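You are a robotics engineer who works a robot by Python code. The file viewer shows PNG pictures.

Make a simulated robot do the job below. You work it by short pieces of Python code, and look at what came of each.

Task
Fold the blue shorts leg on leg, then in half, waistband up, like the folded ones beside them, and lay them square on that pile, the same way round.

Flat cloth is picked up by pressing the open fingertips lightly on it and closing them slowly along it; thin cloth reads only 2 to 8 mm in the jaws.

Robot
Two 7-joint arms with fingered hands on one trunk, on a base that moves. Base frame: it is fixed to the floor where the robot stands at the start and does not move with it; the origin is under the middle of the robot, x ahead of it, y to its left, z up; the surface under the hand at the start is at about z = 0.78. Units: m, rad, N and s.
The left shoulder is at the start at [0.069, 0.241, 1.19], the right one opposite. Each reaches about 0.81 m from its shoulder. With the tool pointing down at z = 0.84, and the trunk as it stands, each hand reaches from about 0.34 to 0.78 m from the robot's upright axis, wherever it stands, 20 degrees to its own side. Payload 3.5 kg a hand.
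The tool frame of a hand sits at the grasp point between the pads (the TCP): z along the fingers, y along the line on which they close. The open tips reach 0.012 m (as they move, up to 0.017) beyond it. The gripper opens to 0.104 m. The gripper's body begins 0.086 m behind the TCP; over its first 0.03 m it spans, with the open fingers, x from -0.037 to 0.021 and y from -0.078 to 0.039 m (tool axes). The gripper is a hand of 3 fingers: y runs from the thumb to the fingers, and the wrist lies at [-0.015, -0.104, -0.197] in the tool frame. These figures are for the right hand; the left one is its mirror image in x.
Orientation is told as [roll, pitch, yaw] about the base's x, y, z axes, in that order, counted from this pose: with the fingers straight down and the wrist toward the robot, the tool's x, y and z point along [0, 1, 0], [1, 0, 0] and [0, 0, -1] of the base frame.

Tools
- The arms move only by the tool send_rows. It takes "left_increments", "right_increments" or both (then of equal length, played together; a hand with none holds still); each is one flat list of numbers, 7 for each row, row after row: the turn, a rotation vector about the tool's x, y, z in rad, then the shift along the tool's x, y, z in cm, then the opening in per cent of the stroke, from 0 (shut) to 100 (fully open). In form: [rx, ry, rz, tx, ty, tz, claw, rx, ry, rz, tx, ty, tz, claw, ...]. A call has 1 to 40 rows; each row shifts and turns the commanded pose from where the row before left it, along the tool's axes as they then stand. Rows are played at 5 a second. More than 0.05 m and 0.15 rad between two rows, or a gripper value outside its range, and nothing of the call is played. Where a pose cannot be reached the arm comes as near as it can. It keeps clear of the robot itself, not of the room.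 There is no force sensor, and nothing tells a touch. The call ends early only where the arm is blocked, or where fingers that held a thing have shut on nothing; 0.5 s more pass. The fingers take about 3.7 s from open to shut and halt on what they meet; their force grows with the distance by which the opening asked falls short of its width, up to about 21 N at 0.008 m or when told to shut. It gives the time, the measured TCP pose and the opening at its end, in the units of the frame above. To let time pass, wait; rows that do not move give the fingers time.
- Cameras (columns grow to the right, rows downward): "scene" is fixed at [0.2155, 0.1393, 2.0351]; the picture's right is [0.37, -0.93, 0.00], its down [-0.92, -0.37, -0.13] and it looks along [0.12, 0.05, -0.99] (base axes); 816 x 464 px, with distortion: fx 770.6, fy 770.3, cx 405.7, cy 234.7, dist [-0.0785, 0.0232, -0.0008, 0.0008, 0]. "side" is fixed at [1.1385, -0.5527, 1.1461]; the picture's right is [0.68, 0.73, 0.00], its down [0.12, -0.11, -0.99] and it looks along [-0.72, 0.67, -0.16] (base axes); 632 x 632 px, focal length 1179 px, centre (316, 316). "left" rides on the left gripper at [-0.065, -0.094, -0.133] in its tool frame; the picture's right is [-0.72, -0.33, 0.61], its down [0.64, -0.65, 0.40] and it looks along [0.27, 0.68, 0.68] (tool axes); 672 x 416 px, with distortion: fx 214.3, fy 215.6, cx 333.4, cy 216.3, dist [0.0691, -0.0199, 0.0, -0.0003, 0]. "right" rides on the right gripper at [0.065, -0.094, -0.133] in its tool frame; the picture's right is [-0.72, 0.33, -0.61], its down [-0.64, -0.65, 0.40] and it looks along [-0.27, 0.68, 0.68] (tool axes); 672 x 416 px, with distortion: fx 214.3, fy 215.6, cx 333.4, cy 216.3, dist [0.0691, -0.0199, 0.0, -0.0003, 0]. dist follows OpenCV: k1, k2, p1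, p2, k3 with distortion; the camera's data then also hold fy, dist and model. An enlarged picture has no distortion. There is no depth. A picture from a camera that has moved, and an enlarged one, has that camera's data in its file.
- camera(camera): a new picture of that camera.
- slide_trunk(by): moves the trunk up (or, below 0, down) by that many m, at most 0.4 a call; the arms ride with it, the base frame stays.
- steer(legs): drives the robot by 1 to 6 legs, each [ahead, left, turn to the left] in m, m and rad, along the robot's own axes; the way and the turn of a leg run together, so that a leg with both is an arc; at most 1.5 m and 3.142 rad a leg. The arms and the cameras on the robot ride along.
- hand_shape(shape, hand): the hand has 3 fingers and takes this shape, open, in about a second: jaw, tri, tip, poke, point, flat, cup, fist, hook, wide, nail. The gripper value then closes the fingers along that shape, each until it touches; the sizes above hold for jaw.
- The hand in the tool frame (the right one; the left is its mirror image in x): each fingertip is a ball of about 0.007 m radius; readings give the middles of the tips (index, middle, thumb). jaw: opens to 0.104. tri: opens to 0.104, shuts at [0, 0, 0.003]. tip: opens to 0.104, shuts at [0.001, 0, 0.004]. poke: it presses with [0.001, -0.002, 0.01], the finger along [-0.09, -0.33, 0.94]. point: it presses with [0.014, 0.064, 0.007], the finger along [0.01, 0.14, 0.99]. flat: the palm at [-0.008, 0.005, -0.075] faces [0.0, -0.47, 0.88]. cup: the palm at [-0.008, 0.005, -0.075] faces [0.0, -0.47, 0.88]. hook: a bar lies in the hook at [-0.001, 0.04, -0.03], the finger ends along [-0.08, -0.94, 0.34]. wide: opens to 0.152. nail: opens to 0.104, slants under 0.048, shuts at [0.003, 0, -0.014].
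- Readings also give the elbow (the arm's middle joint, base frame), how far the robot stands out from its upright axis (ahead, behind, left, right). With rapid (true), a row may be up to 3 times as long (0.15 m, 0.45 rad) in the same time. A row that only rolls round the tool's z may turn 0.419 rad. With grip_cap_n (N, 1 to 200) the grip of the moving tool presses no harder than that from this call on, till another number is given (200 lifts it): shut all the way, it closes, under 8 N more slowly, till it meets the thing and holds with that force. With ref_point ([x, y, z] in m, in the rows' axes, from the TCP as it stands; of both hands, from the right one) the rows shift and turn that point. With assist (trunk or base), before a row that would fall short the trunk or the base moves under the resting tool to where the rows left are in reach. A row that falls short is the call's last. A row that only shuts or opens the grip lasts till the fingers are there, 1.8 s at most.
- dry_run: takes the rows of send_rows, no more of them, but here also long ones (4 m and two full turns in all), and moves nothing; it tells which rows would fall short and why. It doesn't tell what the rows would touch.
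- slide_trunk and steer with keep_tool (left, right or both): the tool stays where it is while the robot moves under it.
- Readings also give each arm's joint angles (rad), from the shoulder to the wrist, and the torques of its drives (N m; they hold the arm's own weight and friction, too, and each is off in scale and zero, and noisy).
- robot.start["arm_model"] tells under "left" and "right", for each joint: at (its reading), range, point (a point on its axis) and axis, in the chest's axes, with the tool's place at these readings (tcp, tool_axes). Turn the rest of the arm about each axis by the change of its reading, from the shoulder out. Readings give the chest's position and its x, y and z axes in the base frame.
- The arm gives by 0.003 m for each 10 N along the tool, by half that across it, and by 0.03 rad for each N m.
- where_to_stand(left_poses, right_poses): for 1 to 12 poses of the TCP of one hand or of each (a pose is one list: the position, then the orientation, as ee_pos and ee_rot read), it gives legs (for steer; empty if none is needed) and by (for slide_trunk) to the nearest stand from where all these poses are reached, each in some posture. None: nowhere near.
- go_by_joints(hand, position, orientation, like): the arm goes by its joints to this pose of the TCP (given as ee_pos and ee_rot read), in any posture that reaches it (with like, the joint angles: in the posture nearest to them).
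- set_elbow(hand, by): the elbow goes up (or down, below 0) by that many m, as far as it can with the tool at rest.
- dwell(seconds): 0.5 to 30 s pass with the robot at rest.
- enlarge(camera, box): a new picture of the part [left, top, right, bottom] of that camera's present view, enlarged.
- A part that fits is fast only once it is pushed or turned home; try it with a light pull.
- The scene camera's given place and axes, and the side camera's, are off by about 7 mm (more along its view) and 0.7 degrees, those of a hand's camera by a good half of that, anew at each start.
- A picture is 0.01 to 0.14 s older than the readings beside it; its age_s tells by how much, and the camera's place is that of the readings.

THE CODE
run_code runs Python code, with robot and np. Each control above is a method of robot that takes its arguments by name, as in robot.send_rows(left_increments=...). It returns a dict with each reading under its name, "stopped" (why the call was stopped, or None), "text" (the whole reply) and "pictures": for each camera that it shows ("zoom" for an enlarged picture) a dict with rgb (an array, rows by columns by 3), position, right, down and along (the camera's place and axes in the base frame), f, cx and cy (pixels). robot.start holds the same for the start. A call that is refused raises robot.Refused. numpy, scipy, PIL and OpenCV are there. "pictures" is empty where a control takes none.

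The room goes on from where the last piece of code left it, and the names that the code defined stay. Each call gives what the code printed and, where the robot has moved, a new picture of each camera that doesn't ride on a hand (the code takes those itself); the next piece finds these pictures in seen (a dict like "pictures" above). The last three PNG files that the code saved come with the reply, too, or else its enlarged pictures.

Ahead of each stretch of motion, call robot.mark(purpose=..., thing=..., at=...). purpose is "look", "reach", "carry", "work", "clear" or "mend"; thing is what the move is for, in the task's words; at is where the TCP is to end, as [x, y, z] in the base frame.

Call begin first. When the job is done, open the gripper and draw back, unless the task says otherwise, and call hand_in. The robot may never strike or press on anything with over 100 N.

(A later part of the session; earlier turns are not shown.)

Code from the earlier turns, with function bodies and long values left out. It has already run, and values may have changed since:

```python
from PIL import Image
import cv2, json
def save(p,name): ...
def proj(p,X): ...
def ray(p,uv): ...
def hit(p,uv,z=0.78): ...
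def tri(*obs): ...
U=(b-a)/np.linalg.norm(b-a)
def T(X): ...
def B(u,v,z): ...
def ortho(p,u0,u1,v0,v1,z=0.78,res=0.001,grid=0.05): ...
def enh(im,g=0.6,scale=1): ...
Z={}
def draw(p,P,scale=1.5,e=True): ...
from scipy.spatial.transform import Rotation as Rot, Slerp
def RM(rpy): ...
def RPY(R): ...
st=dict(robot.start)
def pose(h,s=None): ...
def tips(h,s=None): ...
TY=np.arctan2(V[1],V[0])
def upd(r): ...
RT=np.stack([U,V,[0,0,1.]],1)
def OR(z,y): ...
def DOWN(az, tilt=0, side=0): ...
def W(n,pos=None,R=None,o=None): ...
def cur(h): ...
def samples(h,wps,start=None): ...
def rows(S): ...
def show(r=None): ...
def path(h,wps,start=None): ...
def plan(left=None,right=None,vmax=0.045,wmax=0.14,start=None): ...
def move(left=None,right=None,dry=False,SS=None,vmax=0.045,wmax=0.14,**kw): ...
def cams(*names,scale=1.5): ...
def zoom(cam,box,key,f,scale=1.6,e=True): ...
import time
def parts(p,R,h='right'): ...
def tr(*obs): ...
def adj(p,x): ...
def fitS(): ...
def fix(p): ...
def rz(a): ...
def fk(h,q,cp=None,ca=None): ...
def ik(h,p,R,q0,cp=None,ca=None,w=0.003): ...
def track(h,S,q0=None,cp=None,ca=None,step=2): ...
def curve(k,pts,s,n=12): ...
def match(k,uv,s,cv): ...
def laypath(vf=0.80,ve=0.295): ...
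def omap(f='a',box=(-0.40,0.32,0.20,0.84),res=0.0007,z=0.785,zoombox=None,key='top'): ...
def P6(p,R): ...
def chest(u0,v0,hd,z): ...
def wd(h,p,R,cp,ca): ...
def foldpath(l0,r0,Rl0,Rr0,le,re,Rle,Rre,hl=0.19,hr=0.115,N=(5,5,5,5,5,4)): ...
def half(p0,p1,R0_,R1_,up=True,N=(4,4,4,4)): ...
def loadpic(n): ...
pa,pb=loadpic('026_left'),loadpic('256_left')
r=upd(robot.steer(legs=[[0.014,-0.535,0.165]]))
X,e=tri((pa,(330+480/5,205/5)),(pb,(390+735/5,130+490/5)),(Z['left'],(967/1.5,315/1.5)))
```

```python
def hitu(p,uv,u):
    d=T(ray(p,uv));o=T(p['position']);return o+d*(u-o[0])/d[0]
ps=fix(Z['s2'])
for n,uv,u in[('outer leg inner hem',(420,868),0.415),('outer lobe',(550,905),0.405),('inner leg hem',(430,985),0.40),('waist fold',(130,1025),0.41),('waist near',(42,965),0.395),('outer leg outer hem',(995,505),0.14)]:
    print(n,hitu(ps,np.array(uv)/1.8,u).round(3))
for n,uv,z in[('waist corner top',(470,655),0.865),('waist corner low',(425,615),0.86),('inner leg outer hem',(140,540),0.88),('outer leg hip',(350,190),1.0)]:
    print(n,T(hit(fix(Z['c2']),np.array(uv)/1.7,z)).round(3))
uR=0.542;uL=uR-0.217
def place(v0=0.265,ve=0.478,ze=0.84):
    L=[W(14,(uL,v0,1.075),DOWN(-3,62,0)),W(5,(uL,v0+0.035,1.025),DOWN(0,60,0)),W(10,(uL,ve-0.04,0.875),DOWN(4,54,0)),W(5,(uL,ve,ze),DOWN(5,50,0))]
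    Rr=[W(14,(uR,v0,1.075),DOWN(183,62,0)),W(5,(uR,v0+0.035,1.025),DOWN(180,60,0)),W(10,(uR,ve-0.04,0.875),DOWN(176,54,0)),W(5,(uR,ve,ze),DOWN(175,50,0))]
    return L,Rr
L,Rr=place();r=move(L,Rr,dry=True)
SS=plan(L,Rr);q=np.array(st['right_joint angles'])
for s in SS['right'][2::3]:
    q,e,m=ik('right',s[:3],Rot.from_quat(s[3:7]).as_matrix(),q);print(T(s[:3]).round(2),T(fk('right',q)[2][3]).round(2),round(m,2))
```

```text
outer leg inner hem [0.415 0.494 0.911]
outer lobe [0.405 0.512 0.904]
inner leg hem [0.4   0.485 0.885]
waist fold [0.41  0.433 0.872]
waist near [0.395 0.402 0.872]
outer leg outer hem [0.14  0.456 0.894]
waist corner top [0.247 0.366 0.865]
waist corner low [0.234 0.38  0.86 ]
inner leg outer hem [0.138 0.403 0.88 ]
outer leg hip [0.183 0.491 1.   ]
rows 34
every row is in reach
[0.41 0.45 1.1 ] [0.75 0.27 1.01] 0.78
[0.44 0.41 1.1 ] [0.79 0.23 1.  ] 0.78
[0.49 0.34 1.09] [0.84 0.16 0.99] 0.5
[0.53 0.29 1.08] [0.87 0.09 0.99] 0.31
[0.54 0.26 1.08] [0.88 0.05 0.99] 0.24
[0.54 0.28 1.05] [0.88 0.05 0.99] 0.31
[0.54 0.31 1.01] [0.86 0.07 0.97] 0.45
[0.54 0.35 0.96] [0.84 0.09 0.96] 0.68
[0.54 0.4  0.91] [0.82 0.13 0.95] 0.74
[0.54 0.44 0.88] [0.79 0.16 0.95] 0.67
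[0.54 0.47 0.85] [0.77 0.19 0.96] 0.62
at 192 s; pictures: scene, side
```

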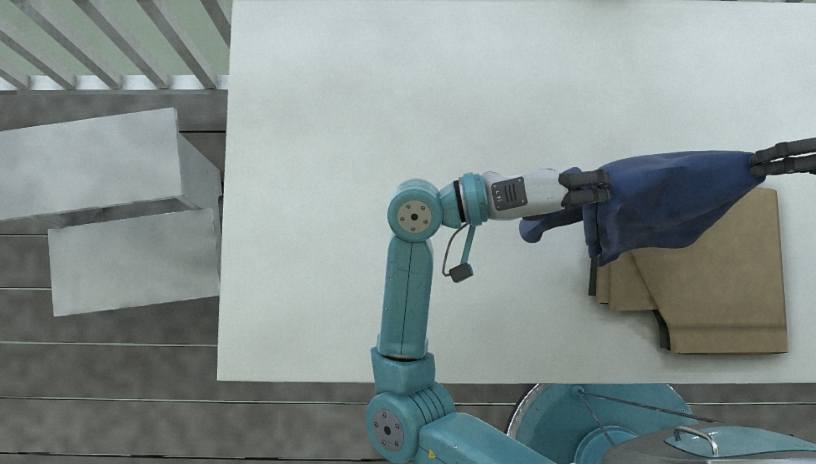

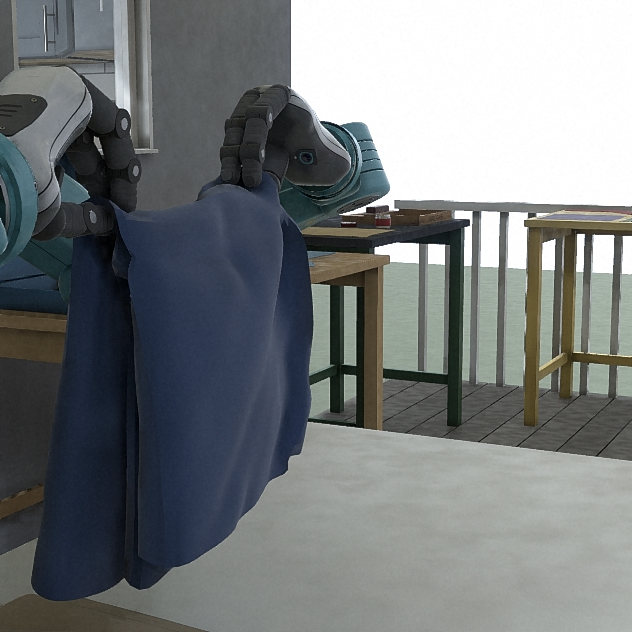

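```python
Z['rackA']=Z['l2']
zoom('left',[420,80,672,300],'rackB','a',2,False)
save(cv2.resize(Z['rackA']['rgb'],None,fx=2,fy=2,interpolation=cv2.INTER_CUBIC),'b.png')
im=np.array(Image.open('pics/252_left.png').convert('RGB'));save(cv2.resize(im[20:180,300:600],None,fx=4,fy=4,interpolation=cv2.INTER_CUBIC),'c.png')
```

```text
at 192 s; pictures: a.png, b.png, c.png
```

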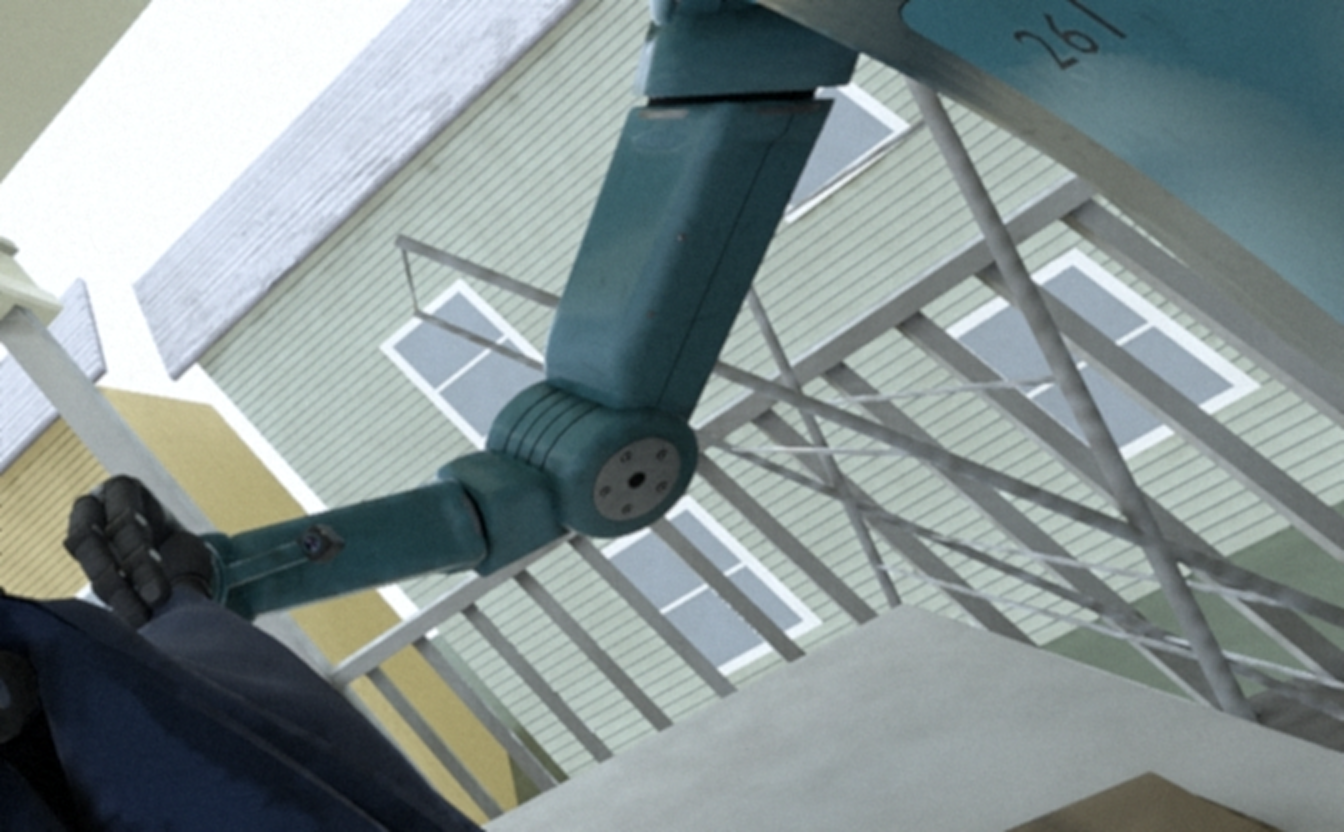

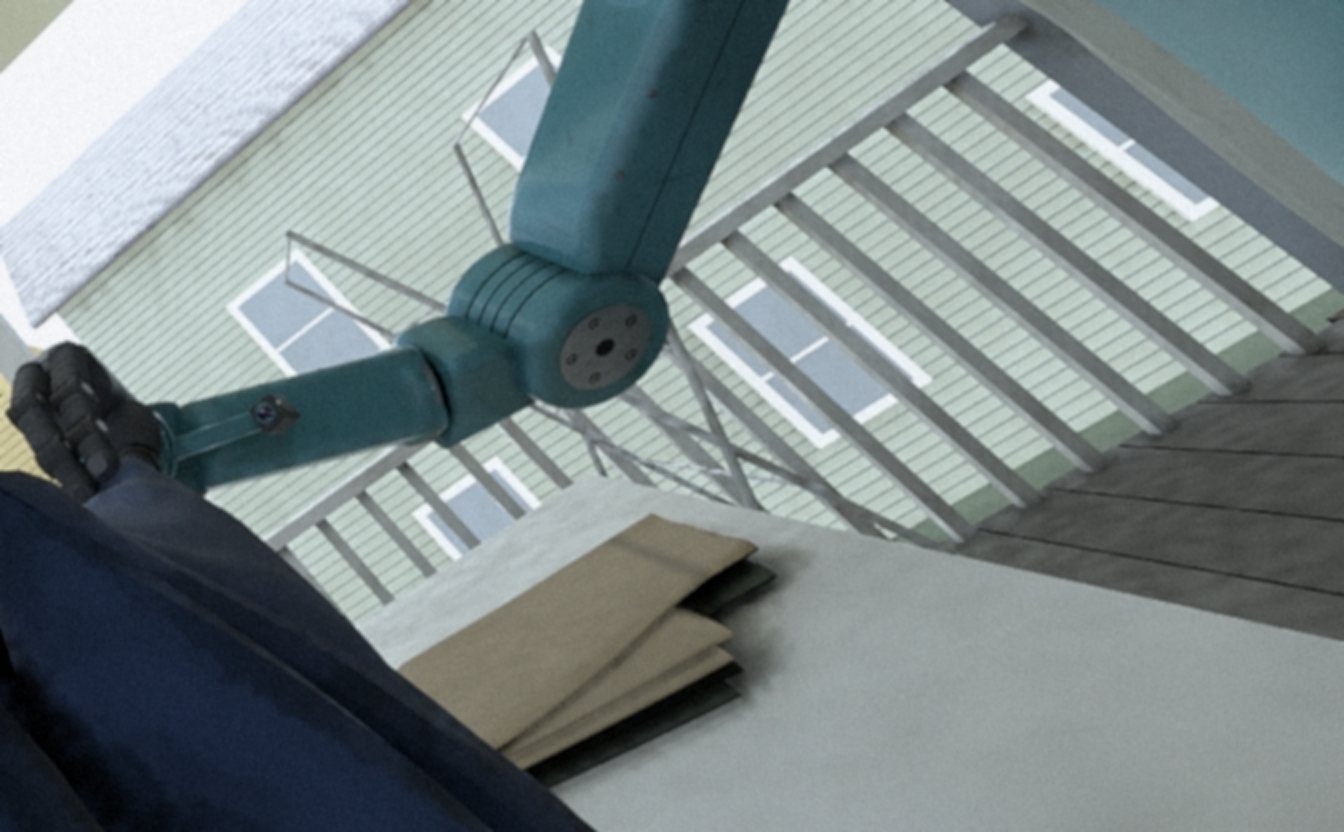

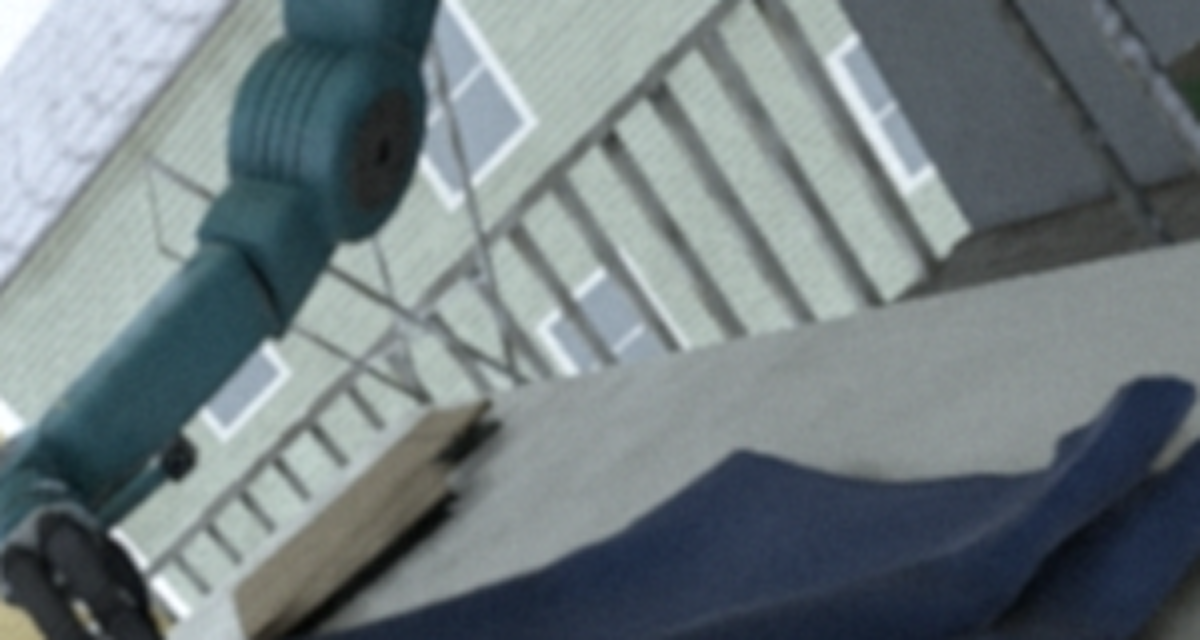

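```python
for n,a,b in[('near X',(722,445),(1143,528)),('near top far',(288,232),(398,238)),('far top far',(287,282),(417,313)),('far X',(590,435),(845,493))]:
    print(n,end=' ');tr(('rackA',a,2),('rackB',b,2))
X,e=tri((pa,(330+480/5,205/5)),(Z['rackB'],(1143/2,528/2)));print(T(X).round(3),e)
X,e=tri((pa,(330+480/5,205/5)),(Z['rackA'],(722/2,445/2)));print(T(X).round(3),e)
p252=loadpic('252_left');X,e=tri((p252,(300+152/4,20+160/4)),(Z['rackB'],(398/2,238/2)));print(T(X).round(3),e)
```

```text
near X T [ 1.162 -0.012  0.667] [0.0047 0.0047]
near top far T [1.086 0.222 1.285] [0.0004 0.0004]
far top far T [1.674 0.215 1.279] [0.0001 0.0001]
far X T [ 2.103 -0.087  0.59 ] [0.0017 0.0017]
[0.967 0.044 0.74 ] [0.0014321323565210375, 0.0014321323565210438]
[1.048 0.02  0.696] [0.003545153370201763, 0.0035451533702016732]
[1.069 0.219 1.274] [0.009140735528281756, 0.009140735528281707]
at 192 s; pictures: none, as the robot has not moved
```

```python
def ru(a): return Rot.from_rotvec(U*np.radians(-a)).as_matrix()
uR=0.542;uL=uR-0.217
def PL(n,v,z,t,ro): return W(n,(uL,v,z),ru(ro)@DOWN(0,t,0))
def PR(n,v,z,t,ro): return W(n,(uR,v,z),ru(ro)@DOWN(180,t,0))
K=[(16,0.25,1.055,64,25),(4,0.262,1.015,62,30),(3,0.295,0.98,58,34),(9,0.435,0.86,48,43),(5,0.483,0.834,43,45)]
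L=[PL(*k) for k in K];Rr=[PR(*k) for k in K]
print(parts((uL,0.483,0.834),ru(45)@DOWN(0,43,0),'left'),parts((uR,0.483,0.834),ru(45)@DOWN(180,43,0)),(RT.T@ru(45)@DOWN(0,43,0)).round(2))
r=move(L,Rr,dry=True)
if 'every row is in reach' in r['text']:
    robot.mark(purpose='carry',thing='folded blue shorts to the pile',at=B(uR,0.483,0.834).tolist())
    r=move(L[:1],Rr[:1])
    time.sleep(1)
    cams('left','right')
```

```text
{'wrist': array([0.115, 0.545, 0.875]), 'cam': array([0.166, 0.46 , 0.903])} {'wrist': array([0.752, 0.545, 0.875]), 'cam': array([0.701, 0.46 , 0.903])} [[-0.    0.73  0.68]
 [ 0.71  0.48 -0.52]
 [-0.71  0.48 -0.52]]
rows 37
left hand would fall short: row 36, 37 (row 36: the arm is stretched; short by 0.007 m and 0.017 rad; the last pose is in reach with the trunk moved by -0.1 m; with assist the robot looks for a place from which the rows are in reach)
right hand would fall short: row 35, 36, 37 (row 35: the arm is stretched; short by 0.007 m and 0.017 rad; the last pose is in reach with the trunk moved by -0.1 m; with assist the robot looks for a place from which the rows are in reach)
at 192 s; pictures: scene, side
```

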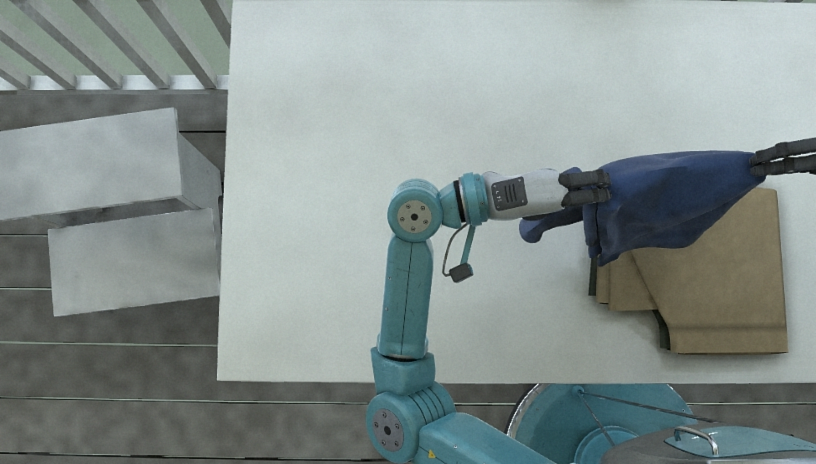

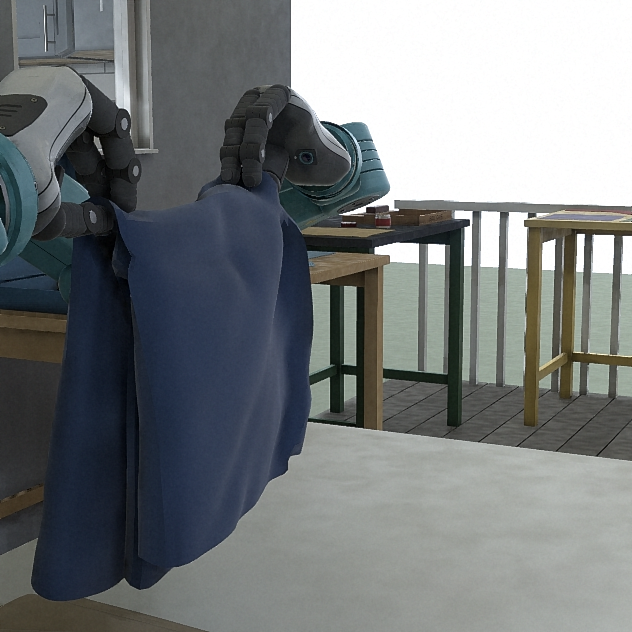

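```python
cams('scene','side','right')
```

```text
at 192 s; pictures: a.png, b.png, c.png
```

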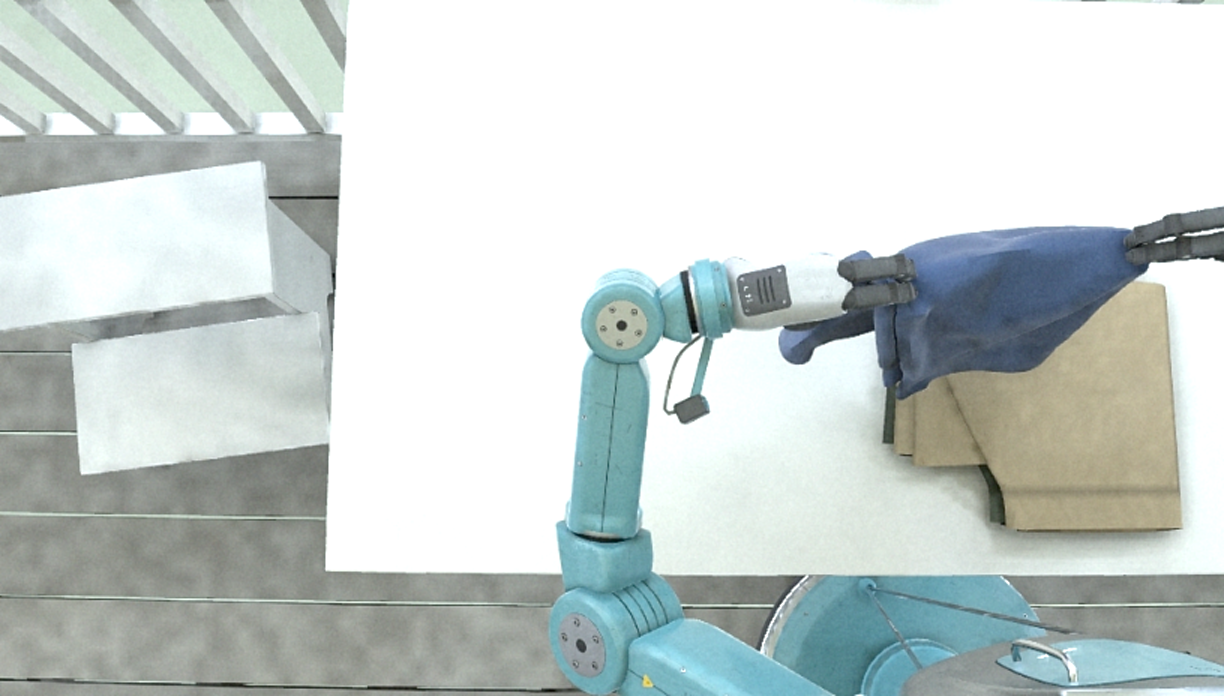

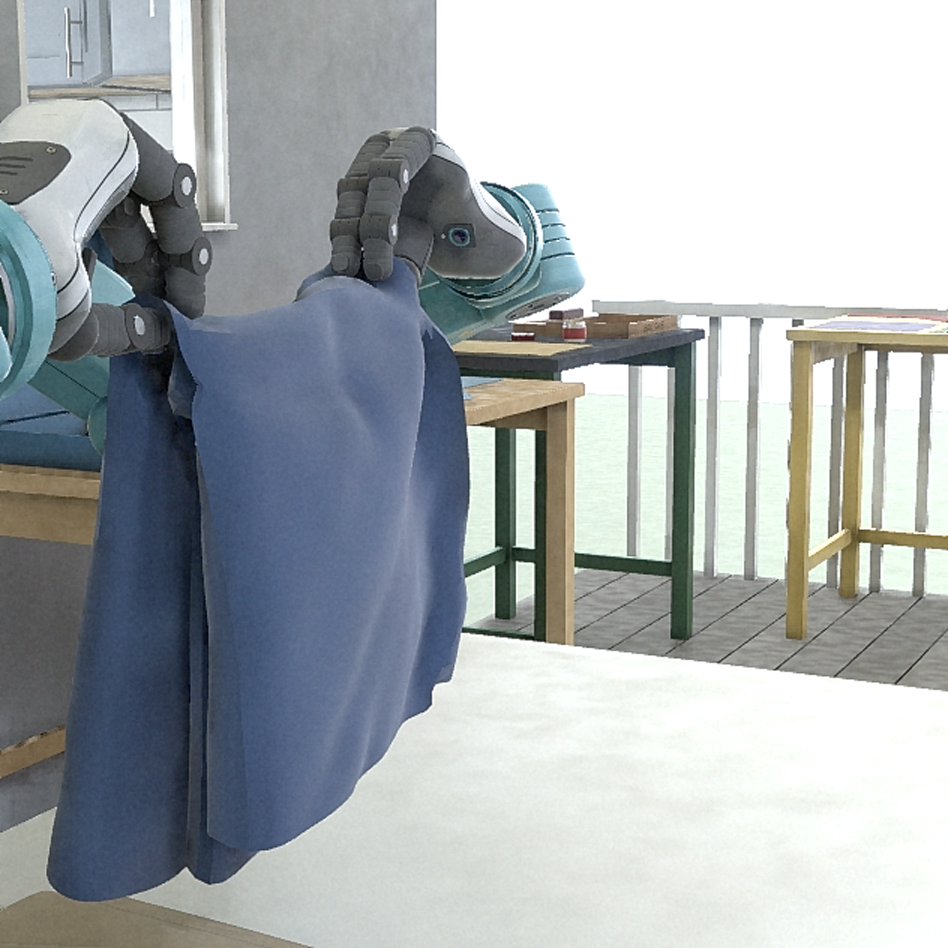

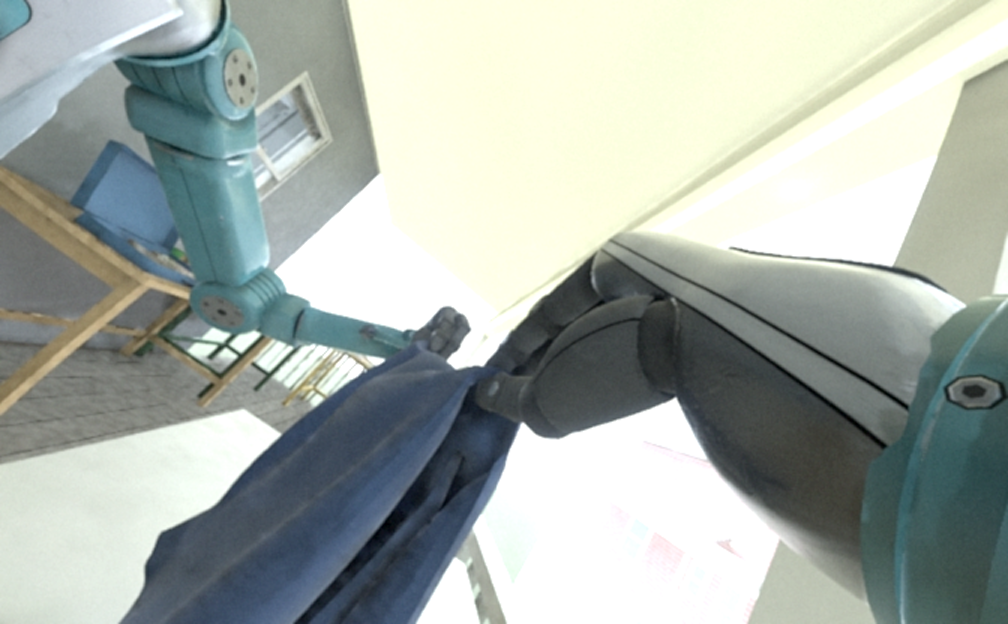

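```python
cams('left'); omap('b',box=(0.1,0.66,0.15,0.62),z=0.805)
```

```text
at 192 s; pictures: a.png, b.png
```

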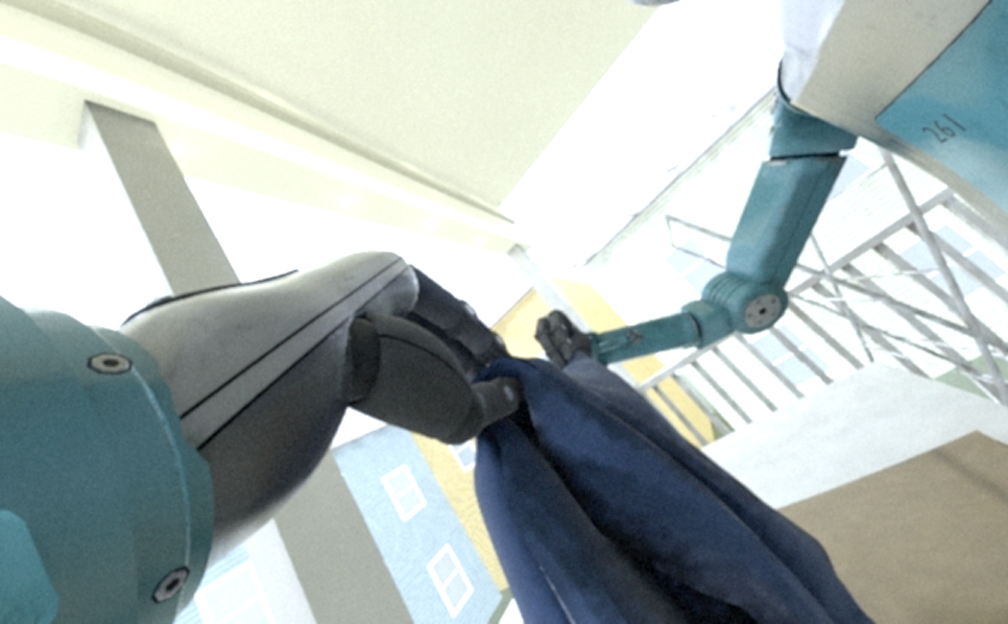

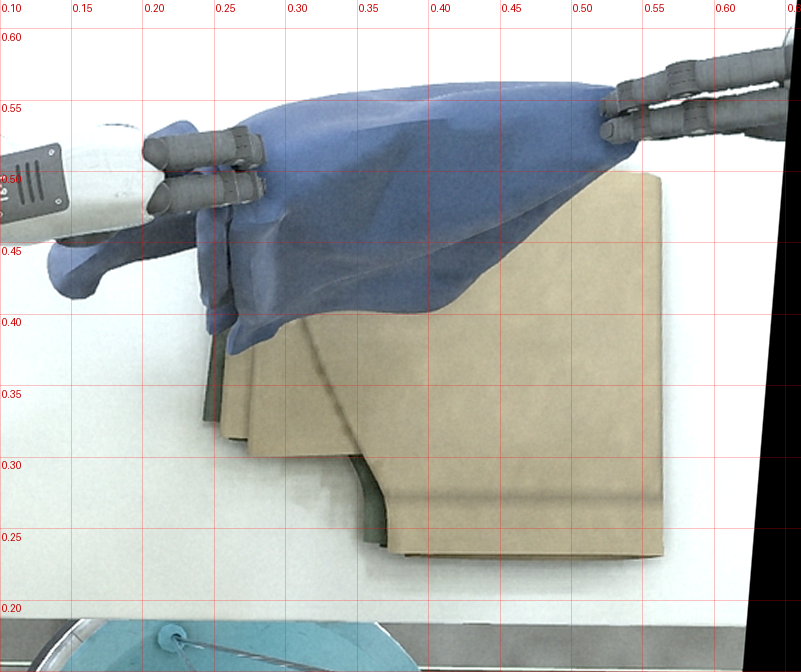

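```python
uR=0.542;uL=0.325
def PL(n,v,z,t,ro,yw=0,du=0,o=None): return W(n,(uL+du,v,z),rz(yw)@ru(ro)@DOWN(0,t,0),o)
def PR(n,v,z,t,ro,yw=0,du=0,o=None): return W(n,(uR+du,v,z),rz(-yw)@ru(ro)@DOWN(180,t,0),o)
K=[(16,0.235,1.055,64,25,-3),(4,0.238,1.012,62,28,-2),(4,0.285,0.978,59,30,0),(9,0.425,0.866,52,27,5),(5,0.480,0.838,49,24,8)]
Lp=[PL(*k) for k in K];Rp=[PR(*k) for k in K]
r=move(Lp,Rp,dry=True)
for k in K:
    print(k, parts((uL,k[1],k[2]),PL(*k)[2],'left'), parts((uR,k[1],k[2]),PR(*k)[2],'right'))
```

```text
rows 38
every row is in reach
(16, 0.235, 1.055, 64, 25, -3) {'wrist': array([0.103, 0.257, 1.042]), 'cam': array([0.161, 0.174, 1.059])} {'wrist': array([0.764, 0.257, 1.042]), 'cam': array([0.706, 0.174, 1.059])}
(4, 0.238, 1.012, 62, 28, -2) {'wrist': array([0.103, 0.259, 1.006]), 'cam': array([0.161, 0.177, 1.024])} {'wrist': array([0.764, 0.259, 1.006]), 'cam': array([0.706, 0.177, 1.024])}
(4, 0.285, 0.978, 59, 30, 0) {'wrist': array([0.103, 0.304, 0.981]), 'cam': array([0.163, 0.223, 1.   ])} {'wrist': array([0.764, 0.304, 0.981]), 'cam': array([0.704, 0.223, 1.   ])}
(9, 0.425, 0.866, 52, 27, 5) {'wrist': array([0.104, 0.437, 0.894]), 'cam': array([0.168, 0.357, 0.902])} {'wrist': array([0.763, 0.437, 0.894]), 'cam': array([0.699, 0.357, 0.902])}
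(5, 0.48, 0.838, 49, 24, 8) {'wrist': array([0.105, 0.484, 0.878]), 'cam': array([0.172, 0.405, 0.879])} {'wrist': array([0.762, 0.484, 0.878]), 'cam': array([0.695, 0.405, 0.879])}
at 192 s; pictures: scene, side
```

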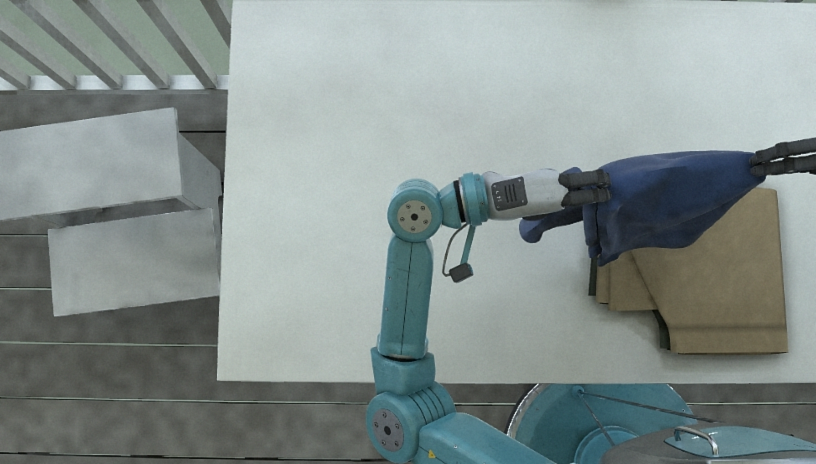

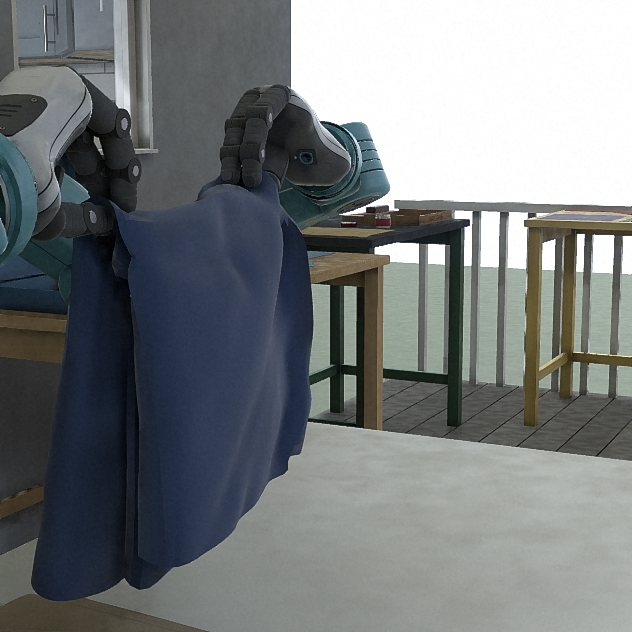

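```python
robot.mark(purpose='carry',thing='blue shorts',at=B(uR,0.480,0.838).tolist())
k=(16,0.238,1.062,64,25,-3)
r=move([PL(*k)],[PR(*k)])
cams('left','right')
```

```text
left T [0.3252 0.2375 1.0618] y [0.46 0.35 0.82] z [ 0.89 -0.23 -0.4 ] open 0.0089 elb [-0.05  0.03  0.98] q [-0.06  0.82 -0.09  2.39  2.35 -0.87 -0.87]
right T [0.542  0.2377 1.062 ] y [-0.46  0.35  0.82] z [-0.89 -0.24 -0.4 ] open 0.0025 elb [0.91 0.02 1.03] q [-0.14  1.02 -0.03  2.32 -0.49  0.9   2.04]
t 195.7 stopped None chest [0.1732, -0.3752, 1.1939]
at 196 s; pictures: scene, side, a.png, b.png
```

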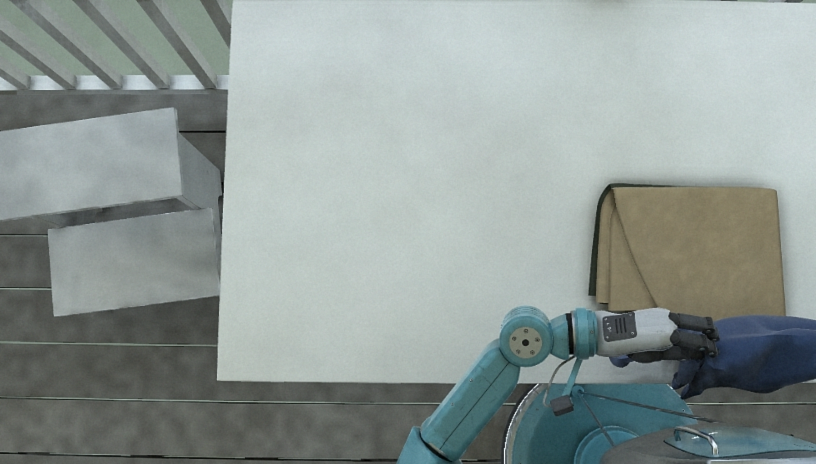

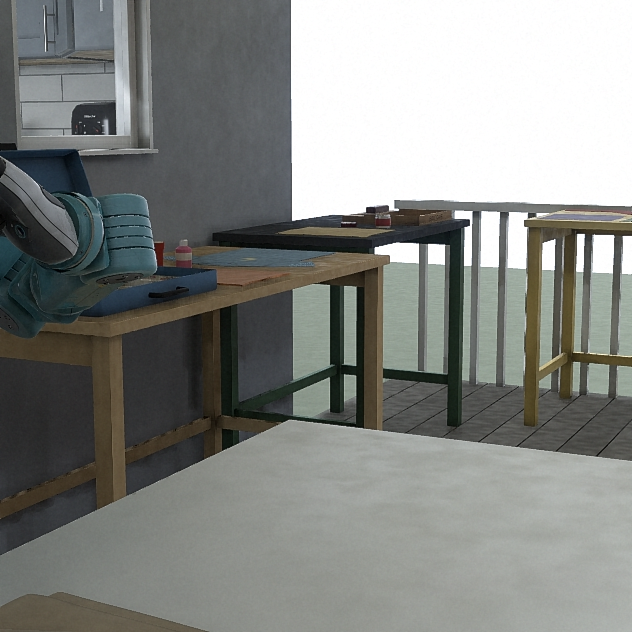

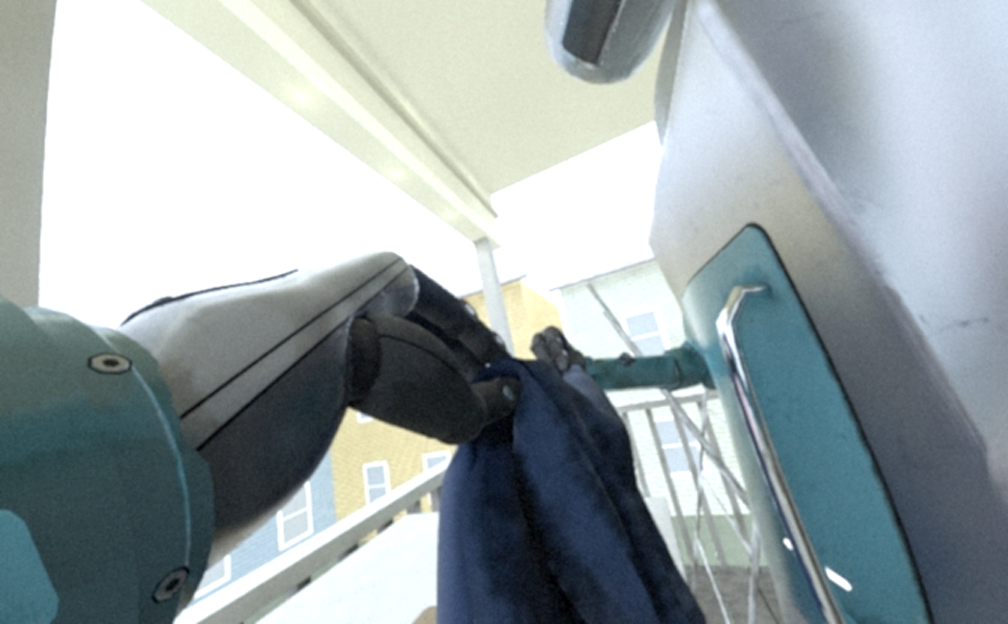

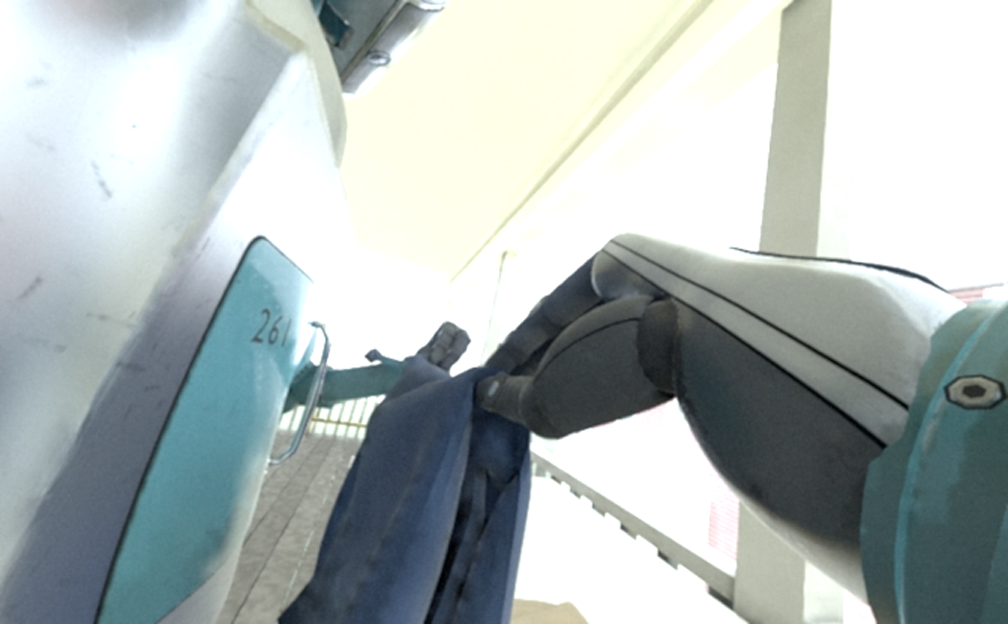

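```python
omap('a',box=(0.1,0.66,0.08,0.56),z=0.83,res=0.0006)
zoom('scene',[560,280,816,440],'hang2','b',scale=1.6)
```

```text
at 197 s; pictures: a.png, b.png
```

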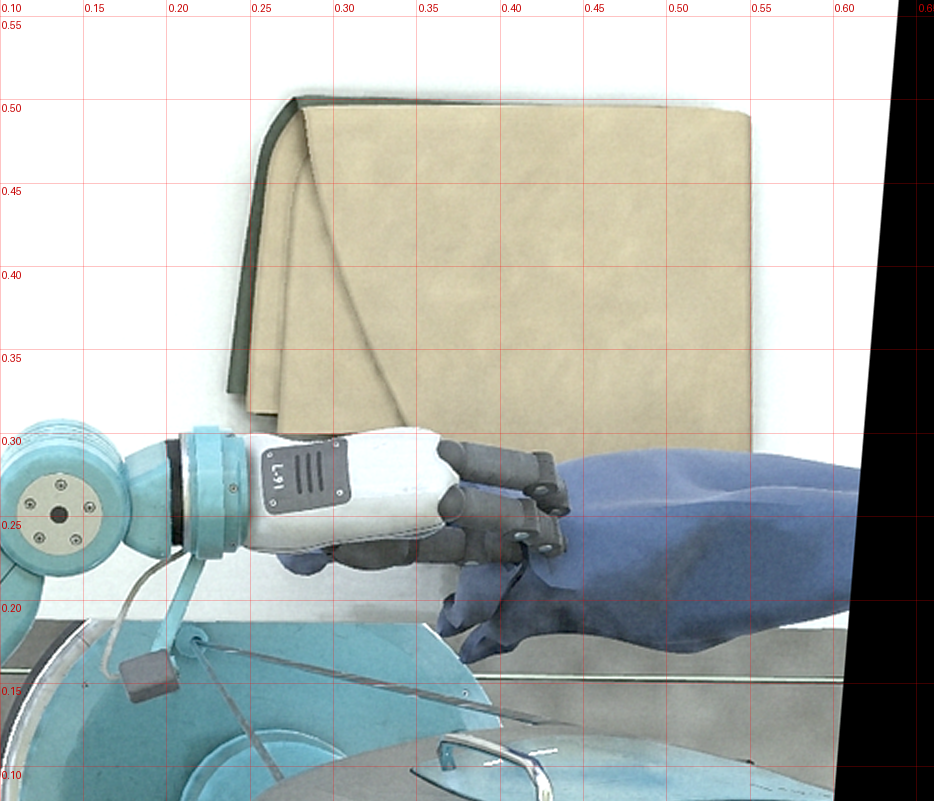

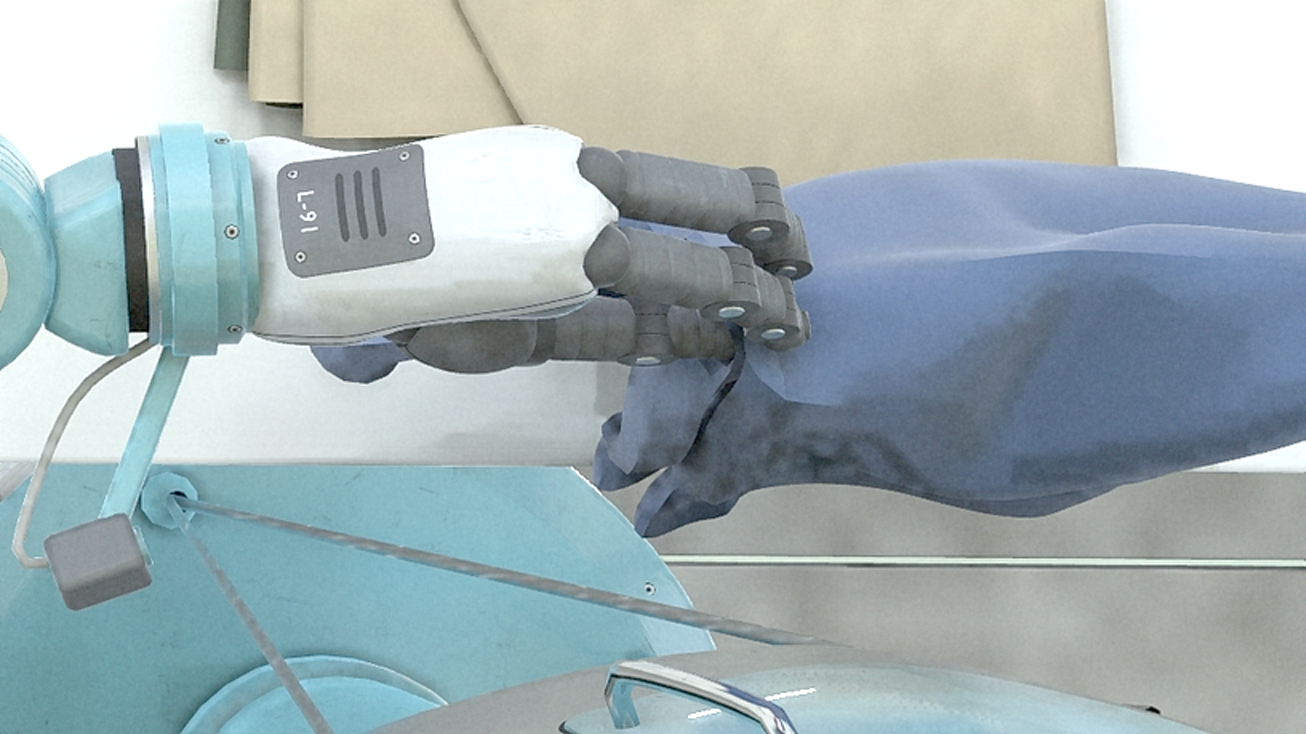

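```python
K=[(4,0.244,1.016,62,28,-2),(4,0.288,0.979,59,30,0),(11,0.425,0.868,52,27,5),(6,0.474,0.840,49,24,8)]
Lp=[PL(*k) for k in K];Rp=[PR(*k) for k in K]
r=move(Lp,Rp,dry=True)
if 'every row is in reach' in r['text']:
    r=move(Lp,Rp)
    omap('a',box=(0.14,0.66,0.15,0.58),z=0.815,res=0.0005)
    for n,f in (('left','b'),('right','c')):
        r=robot.camera(camera=n); Z[n]=r['pictures'][n]; save(enh(Z[n]['rgb'],g=0.8,scale=1.5),f+'.png')
```

```text
rows 25
every row is in reach
left T [0.3257 0.4736 0.8391] y [0.6  0.4  0.69] z [ 0.79 -0.16 -0.6 ] open 0.0089 elb [0.08 0.21 0.96] q [ 0.66  0.36 -0.46  0.98  2.09 -1.3  -1.33]
right T [0.5427 0.4739 0.8408] y [-0.6   0.4   0.69] z [-0.79 -0.16 -0.6 ] open 0.0025 elb [0.77 0.21 0.98] q [ 0.73  0.46 -0.59  0.9  -0.88  1.34  1.73]
t 202.6 stopped None chest [0.1727, -0.3754, 1.195]
at 203 s; pictures: scene, side, a.png, b.png, c.png
```

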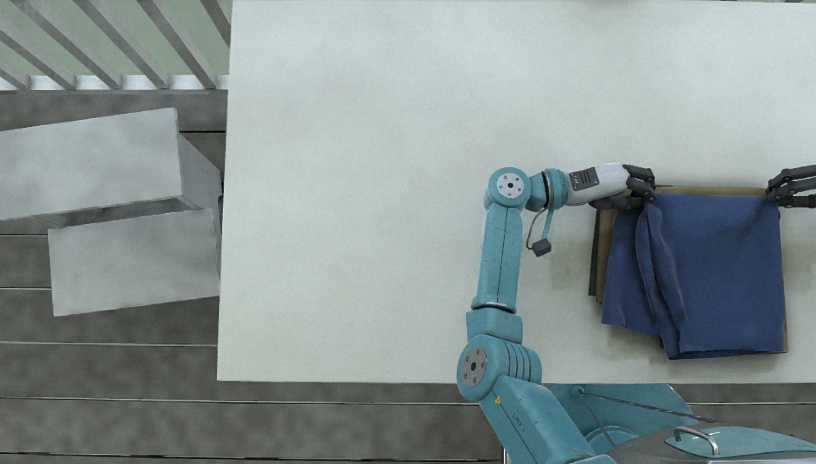

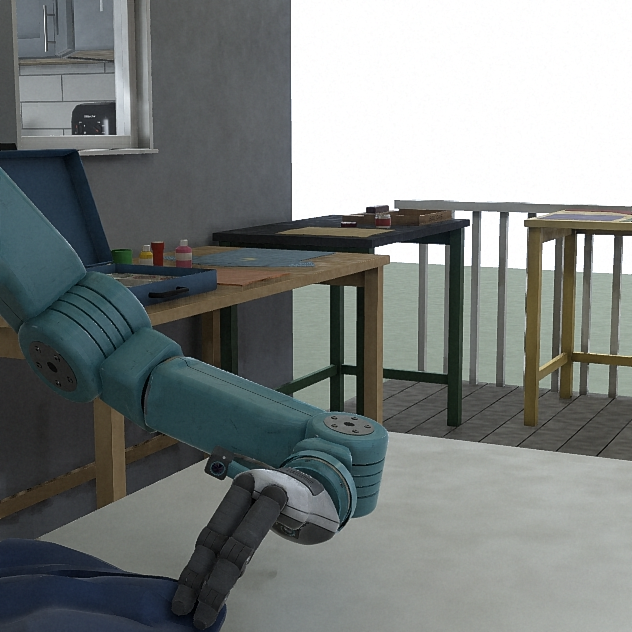

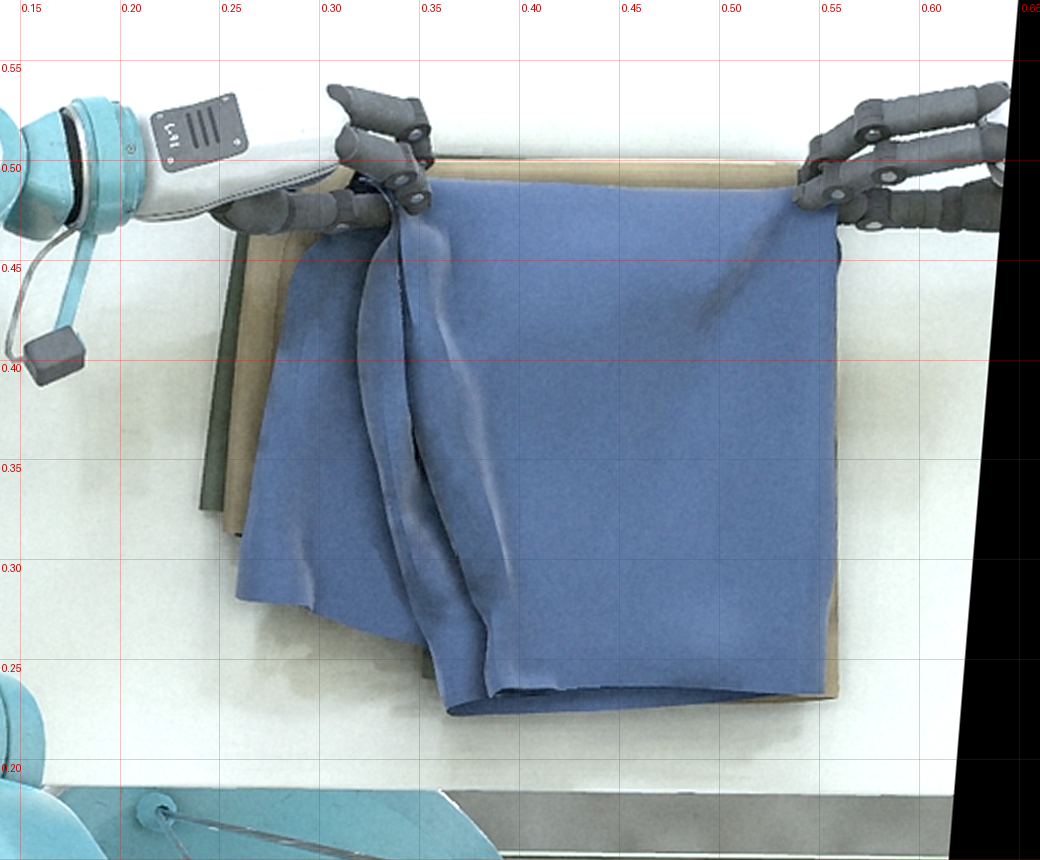

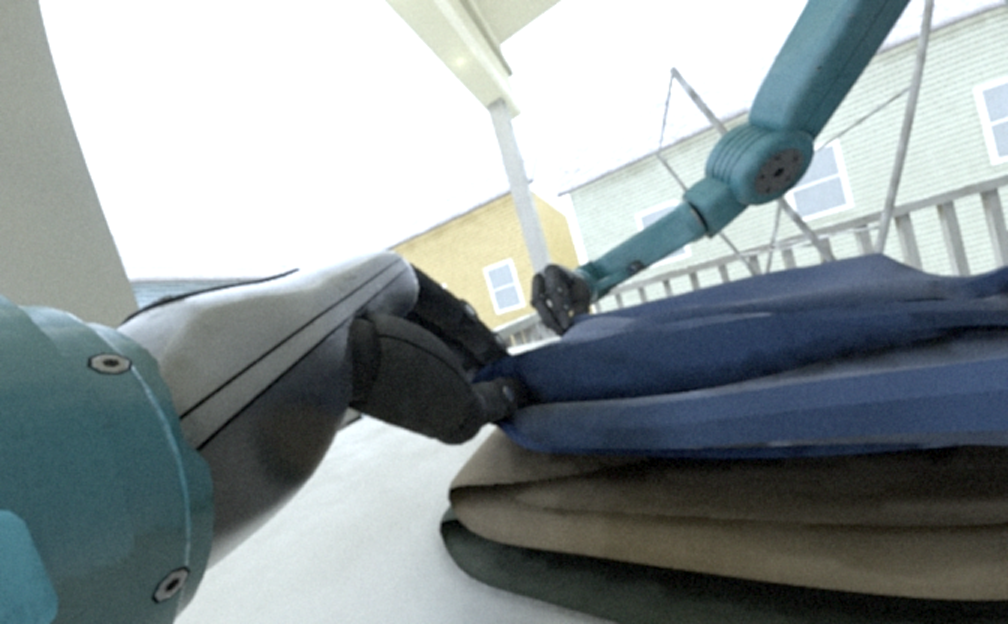

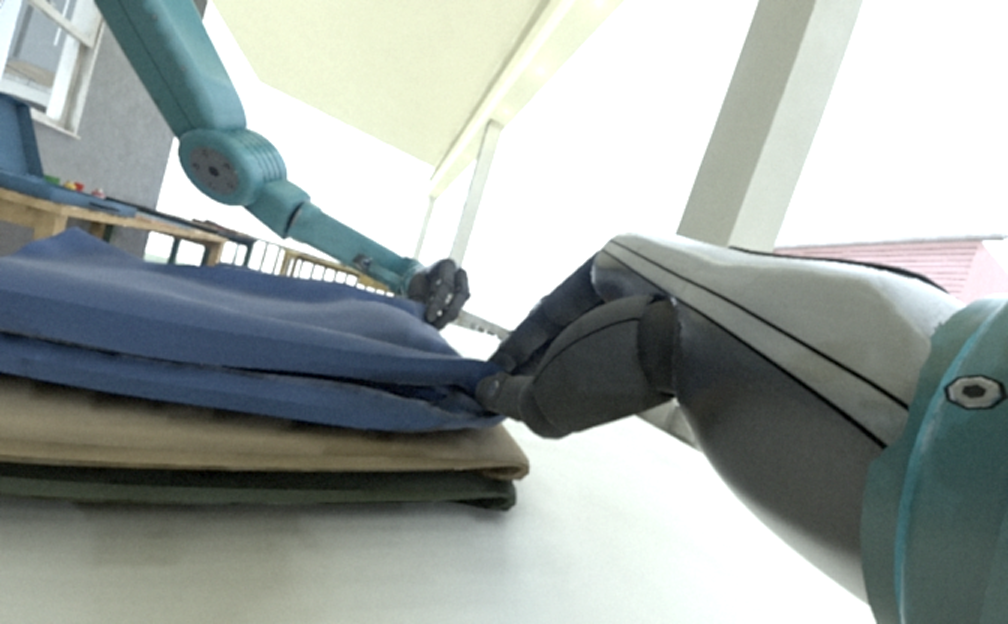

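```python
print(list(Z.keys()))
zoom('scene',[580,165,816,375],'lay1','a',scale=1.5)
zoom('side',[0,480,280,632],'lay1s','b',scale=1.5)
zoom('left',[280,130,672,416],'lay1l','c',scale=1.5)
```

```text
['a', 'b', 'c', 's', 'r', 'sl', 'sr', 'ch', 'pileL', 's1', 's2', 'c1', 'l1', 'r1', 'pileL2', 'right', 'left', 'r2', 'c2', 'pileS', 'l2', 'k', 'c3', 'l3', 'top', 'k2', 't1', 't2', 'rackA', 'rackB', 'scene', 'side', 'hang2']
at 203 s; pictures: a.png, b.png, c.png
```

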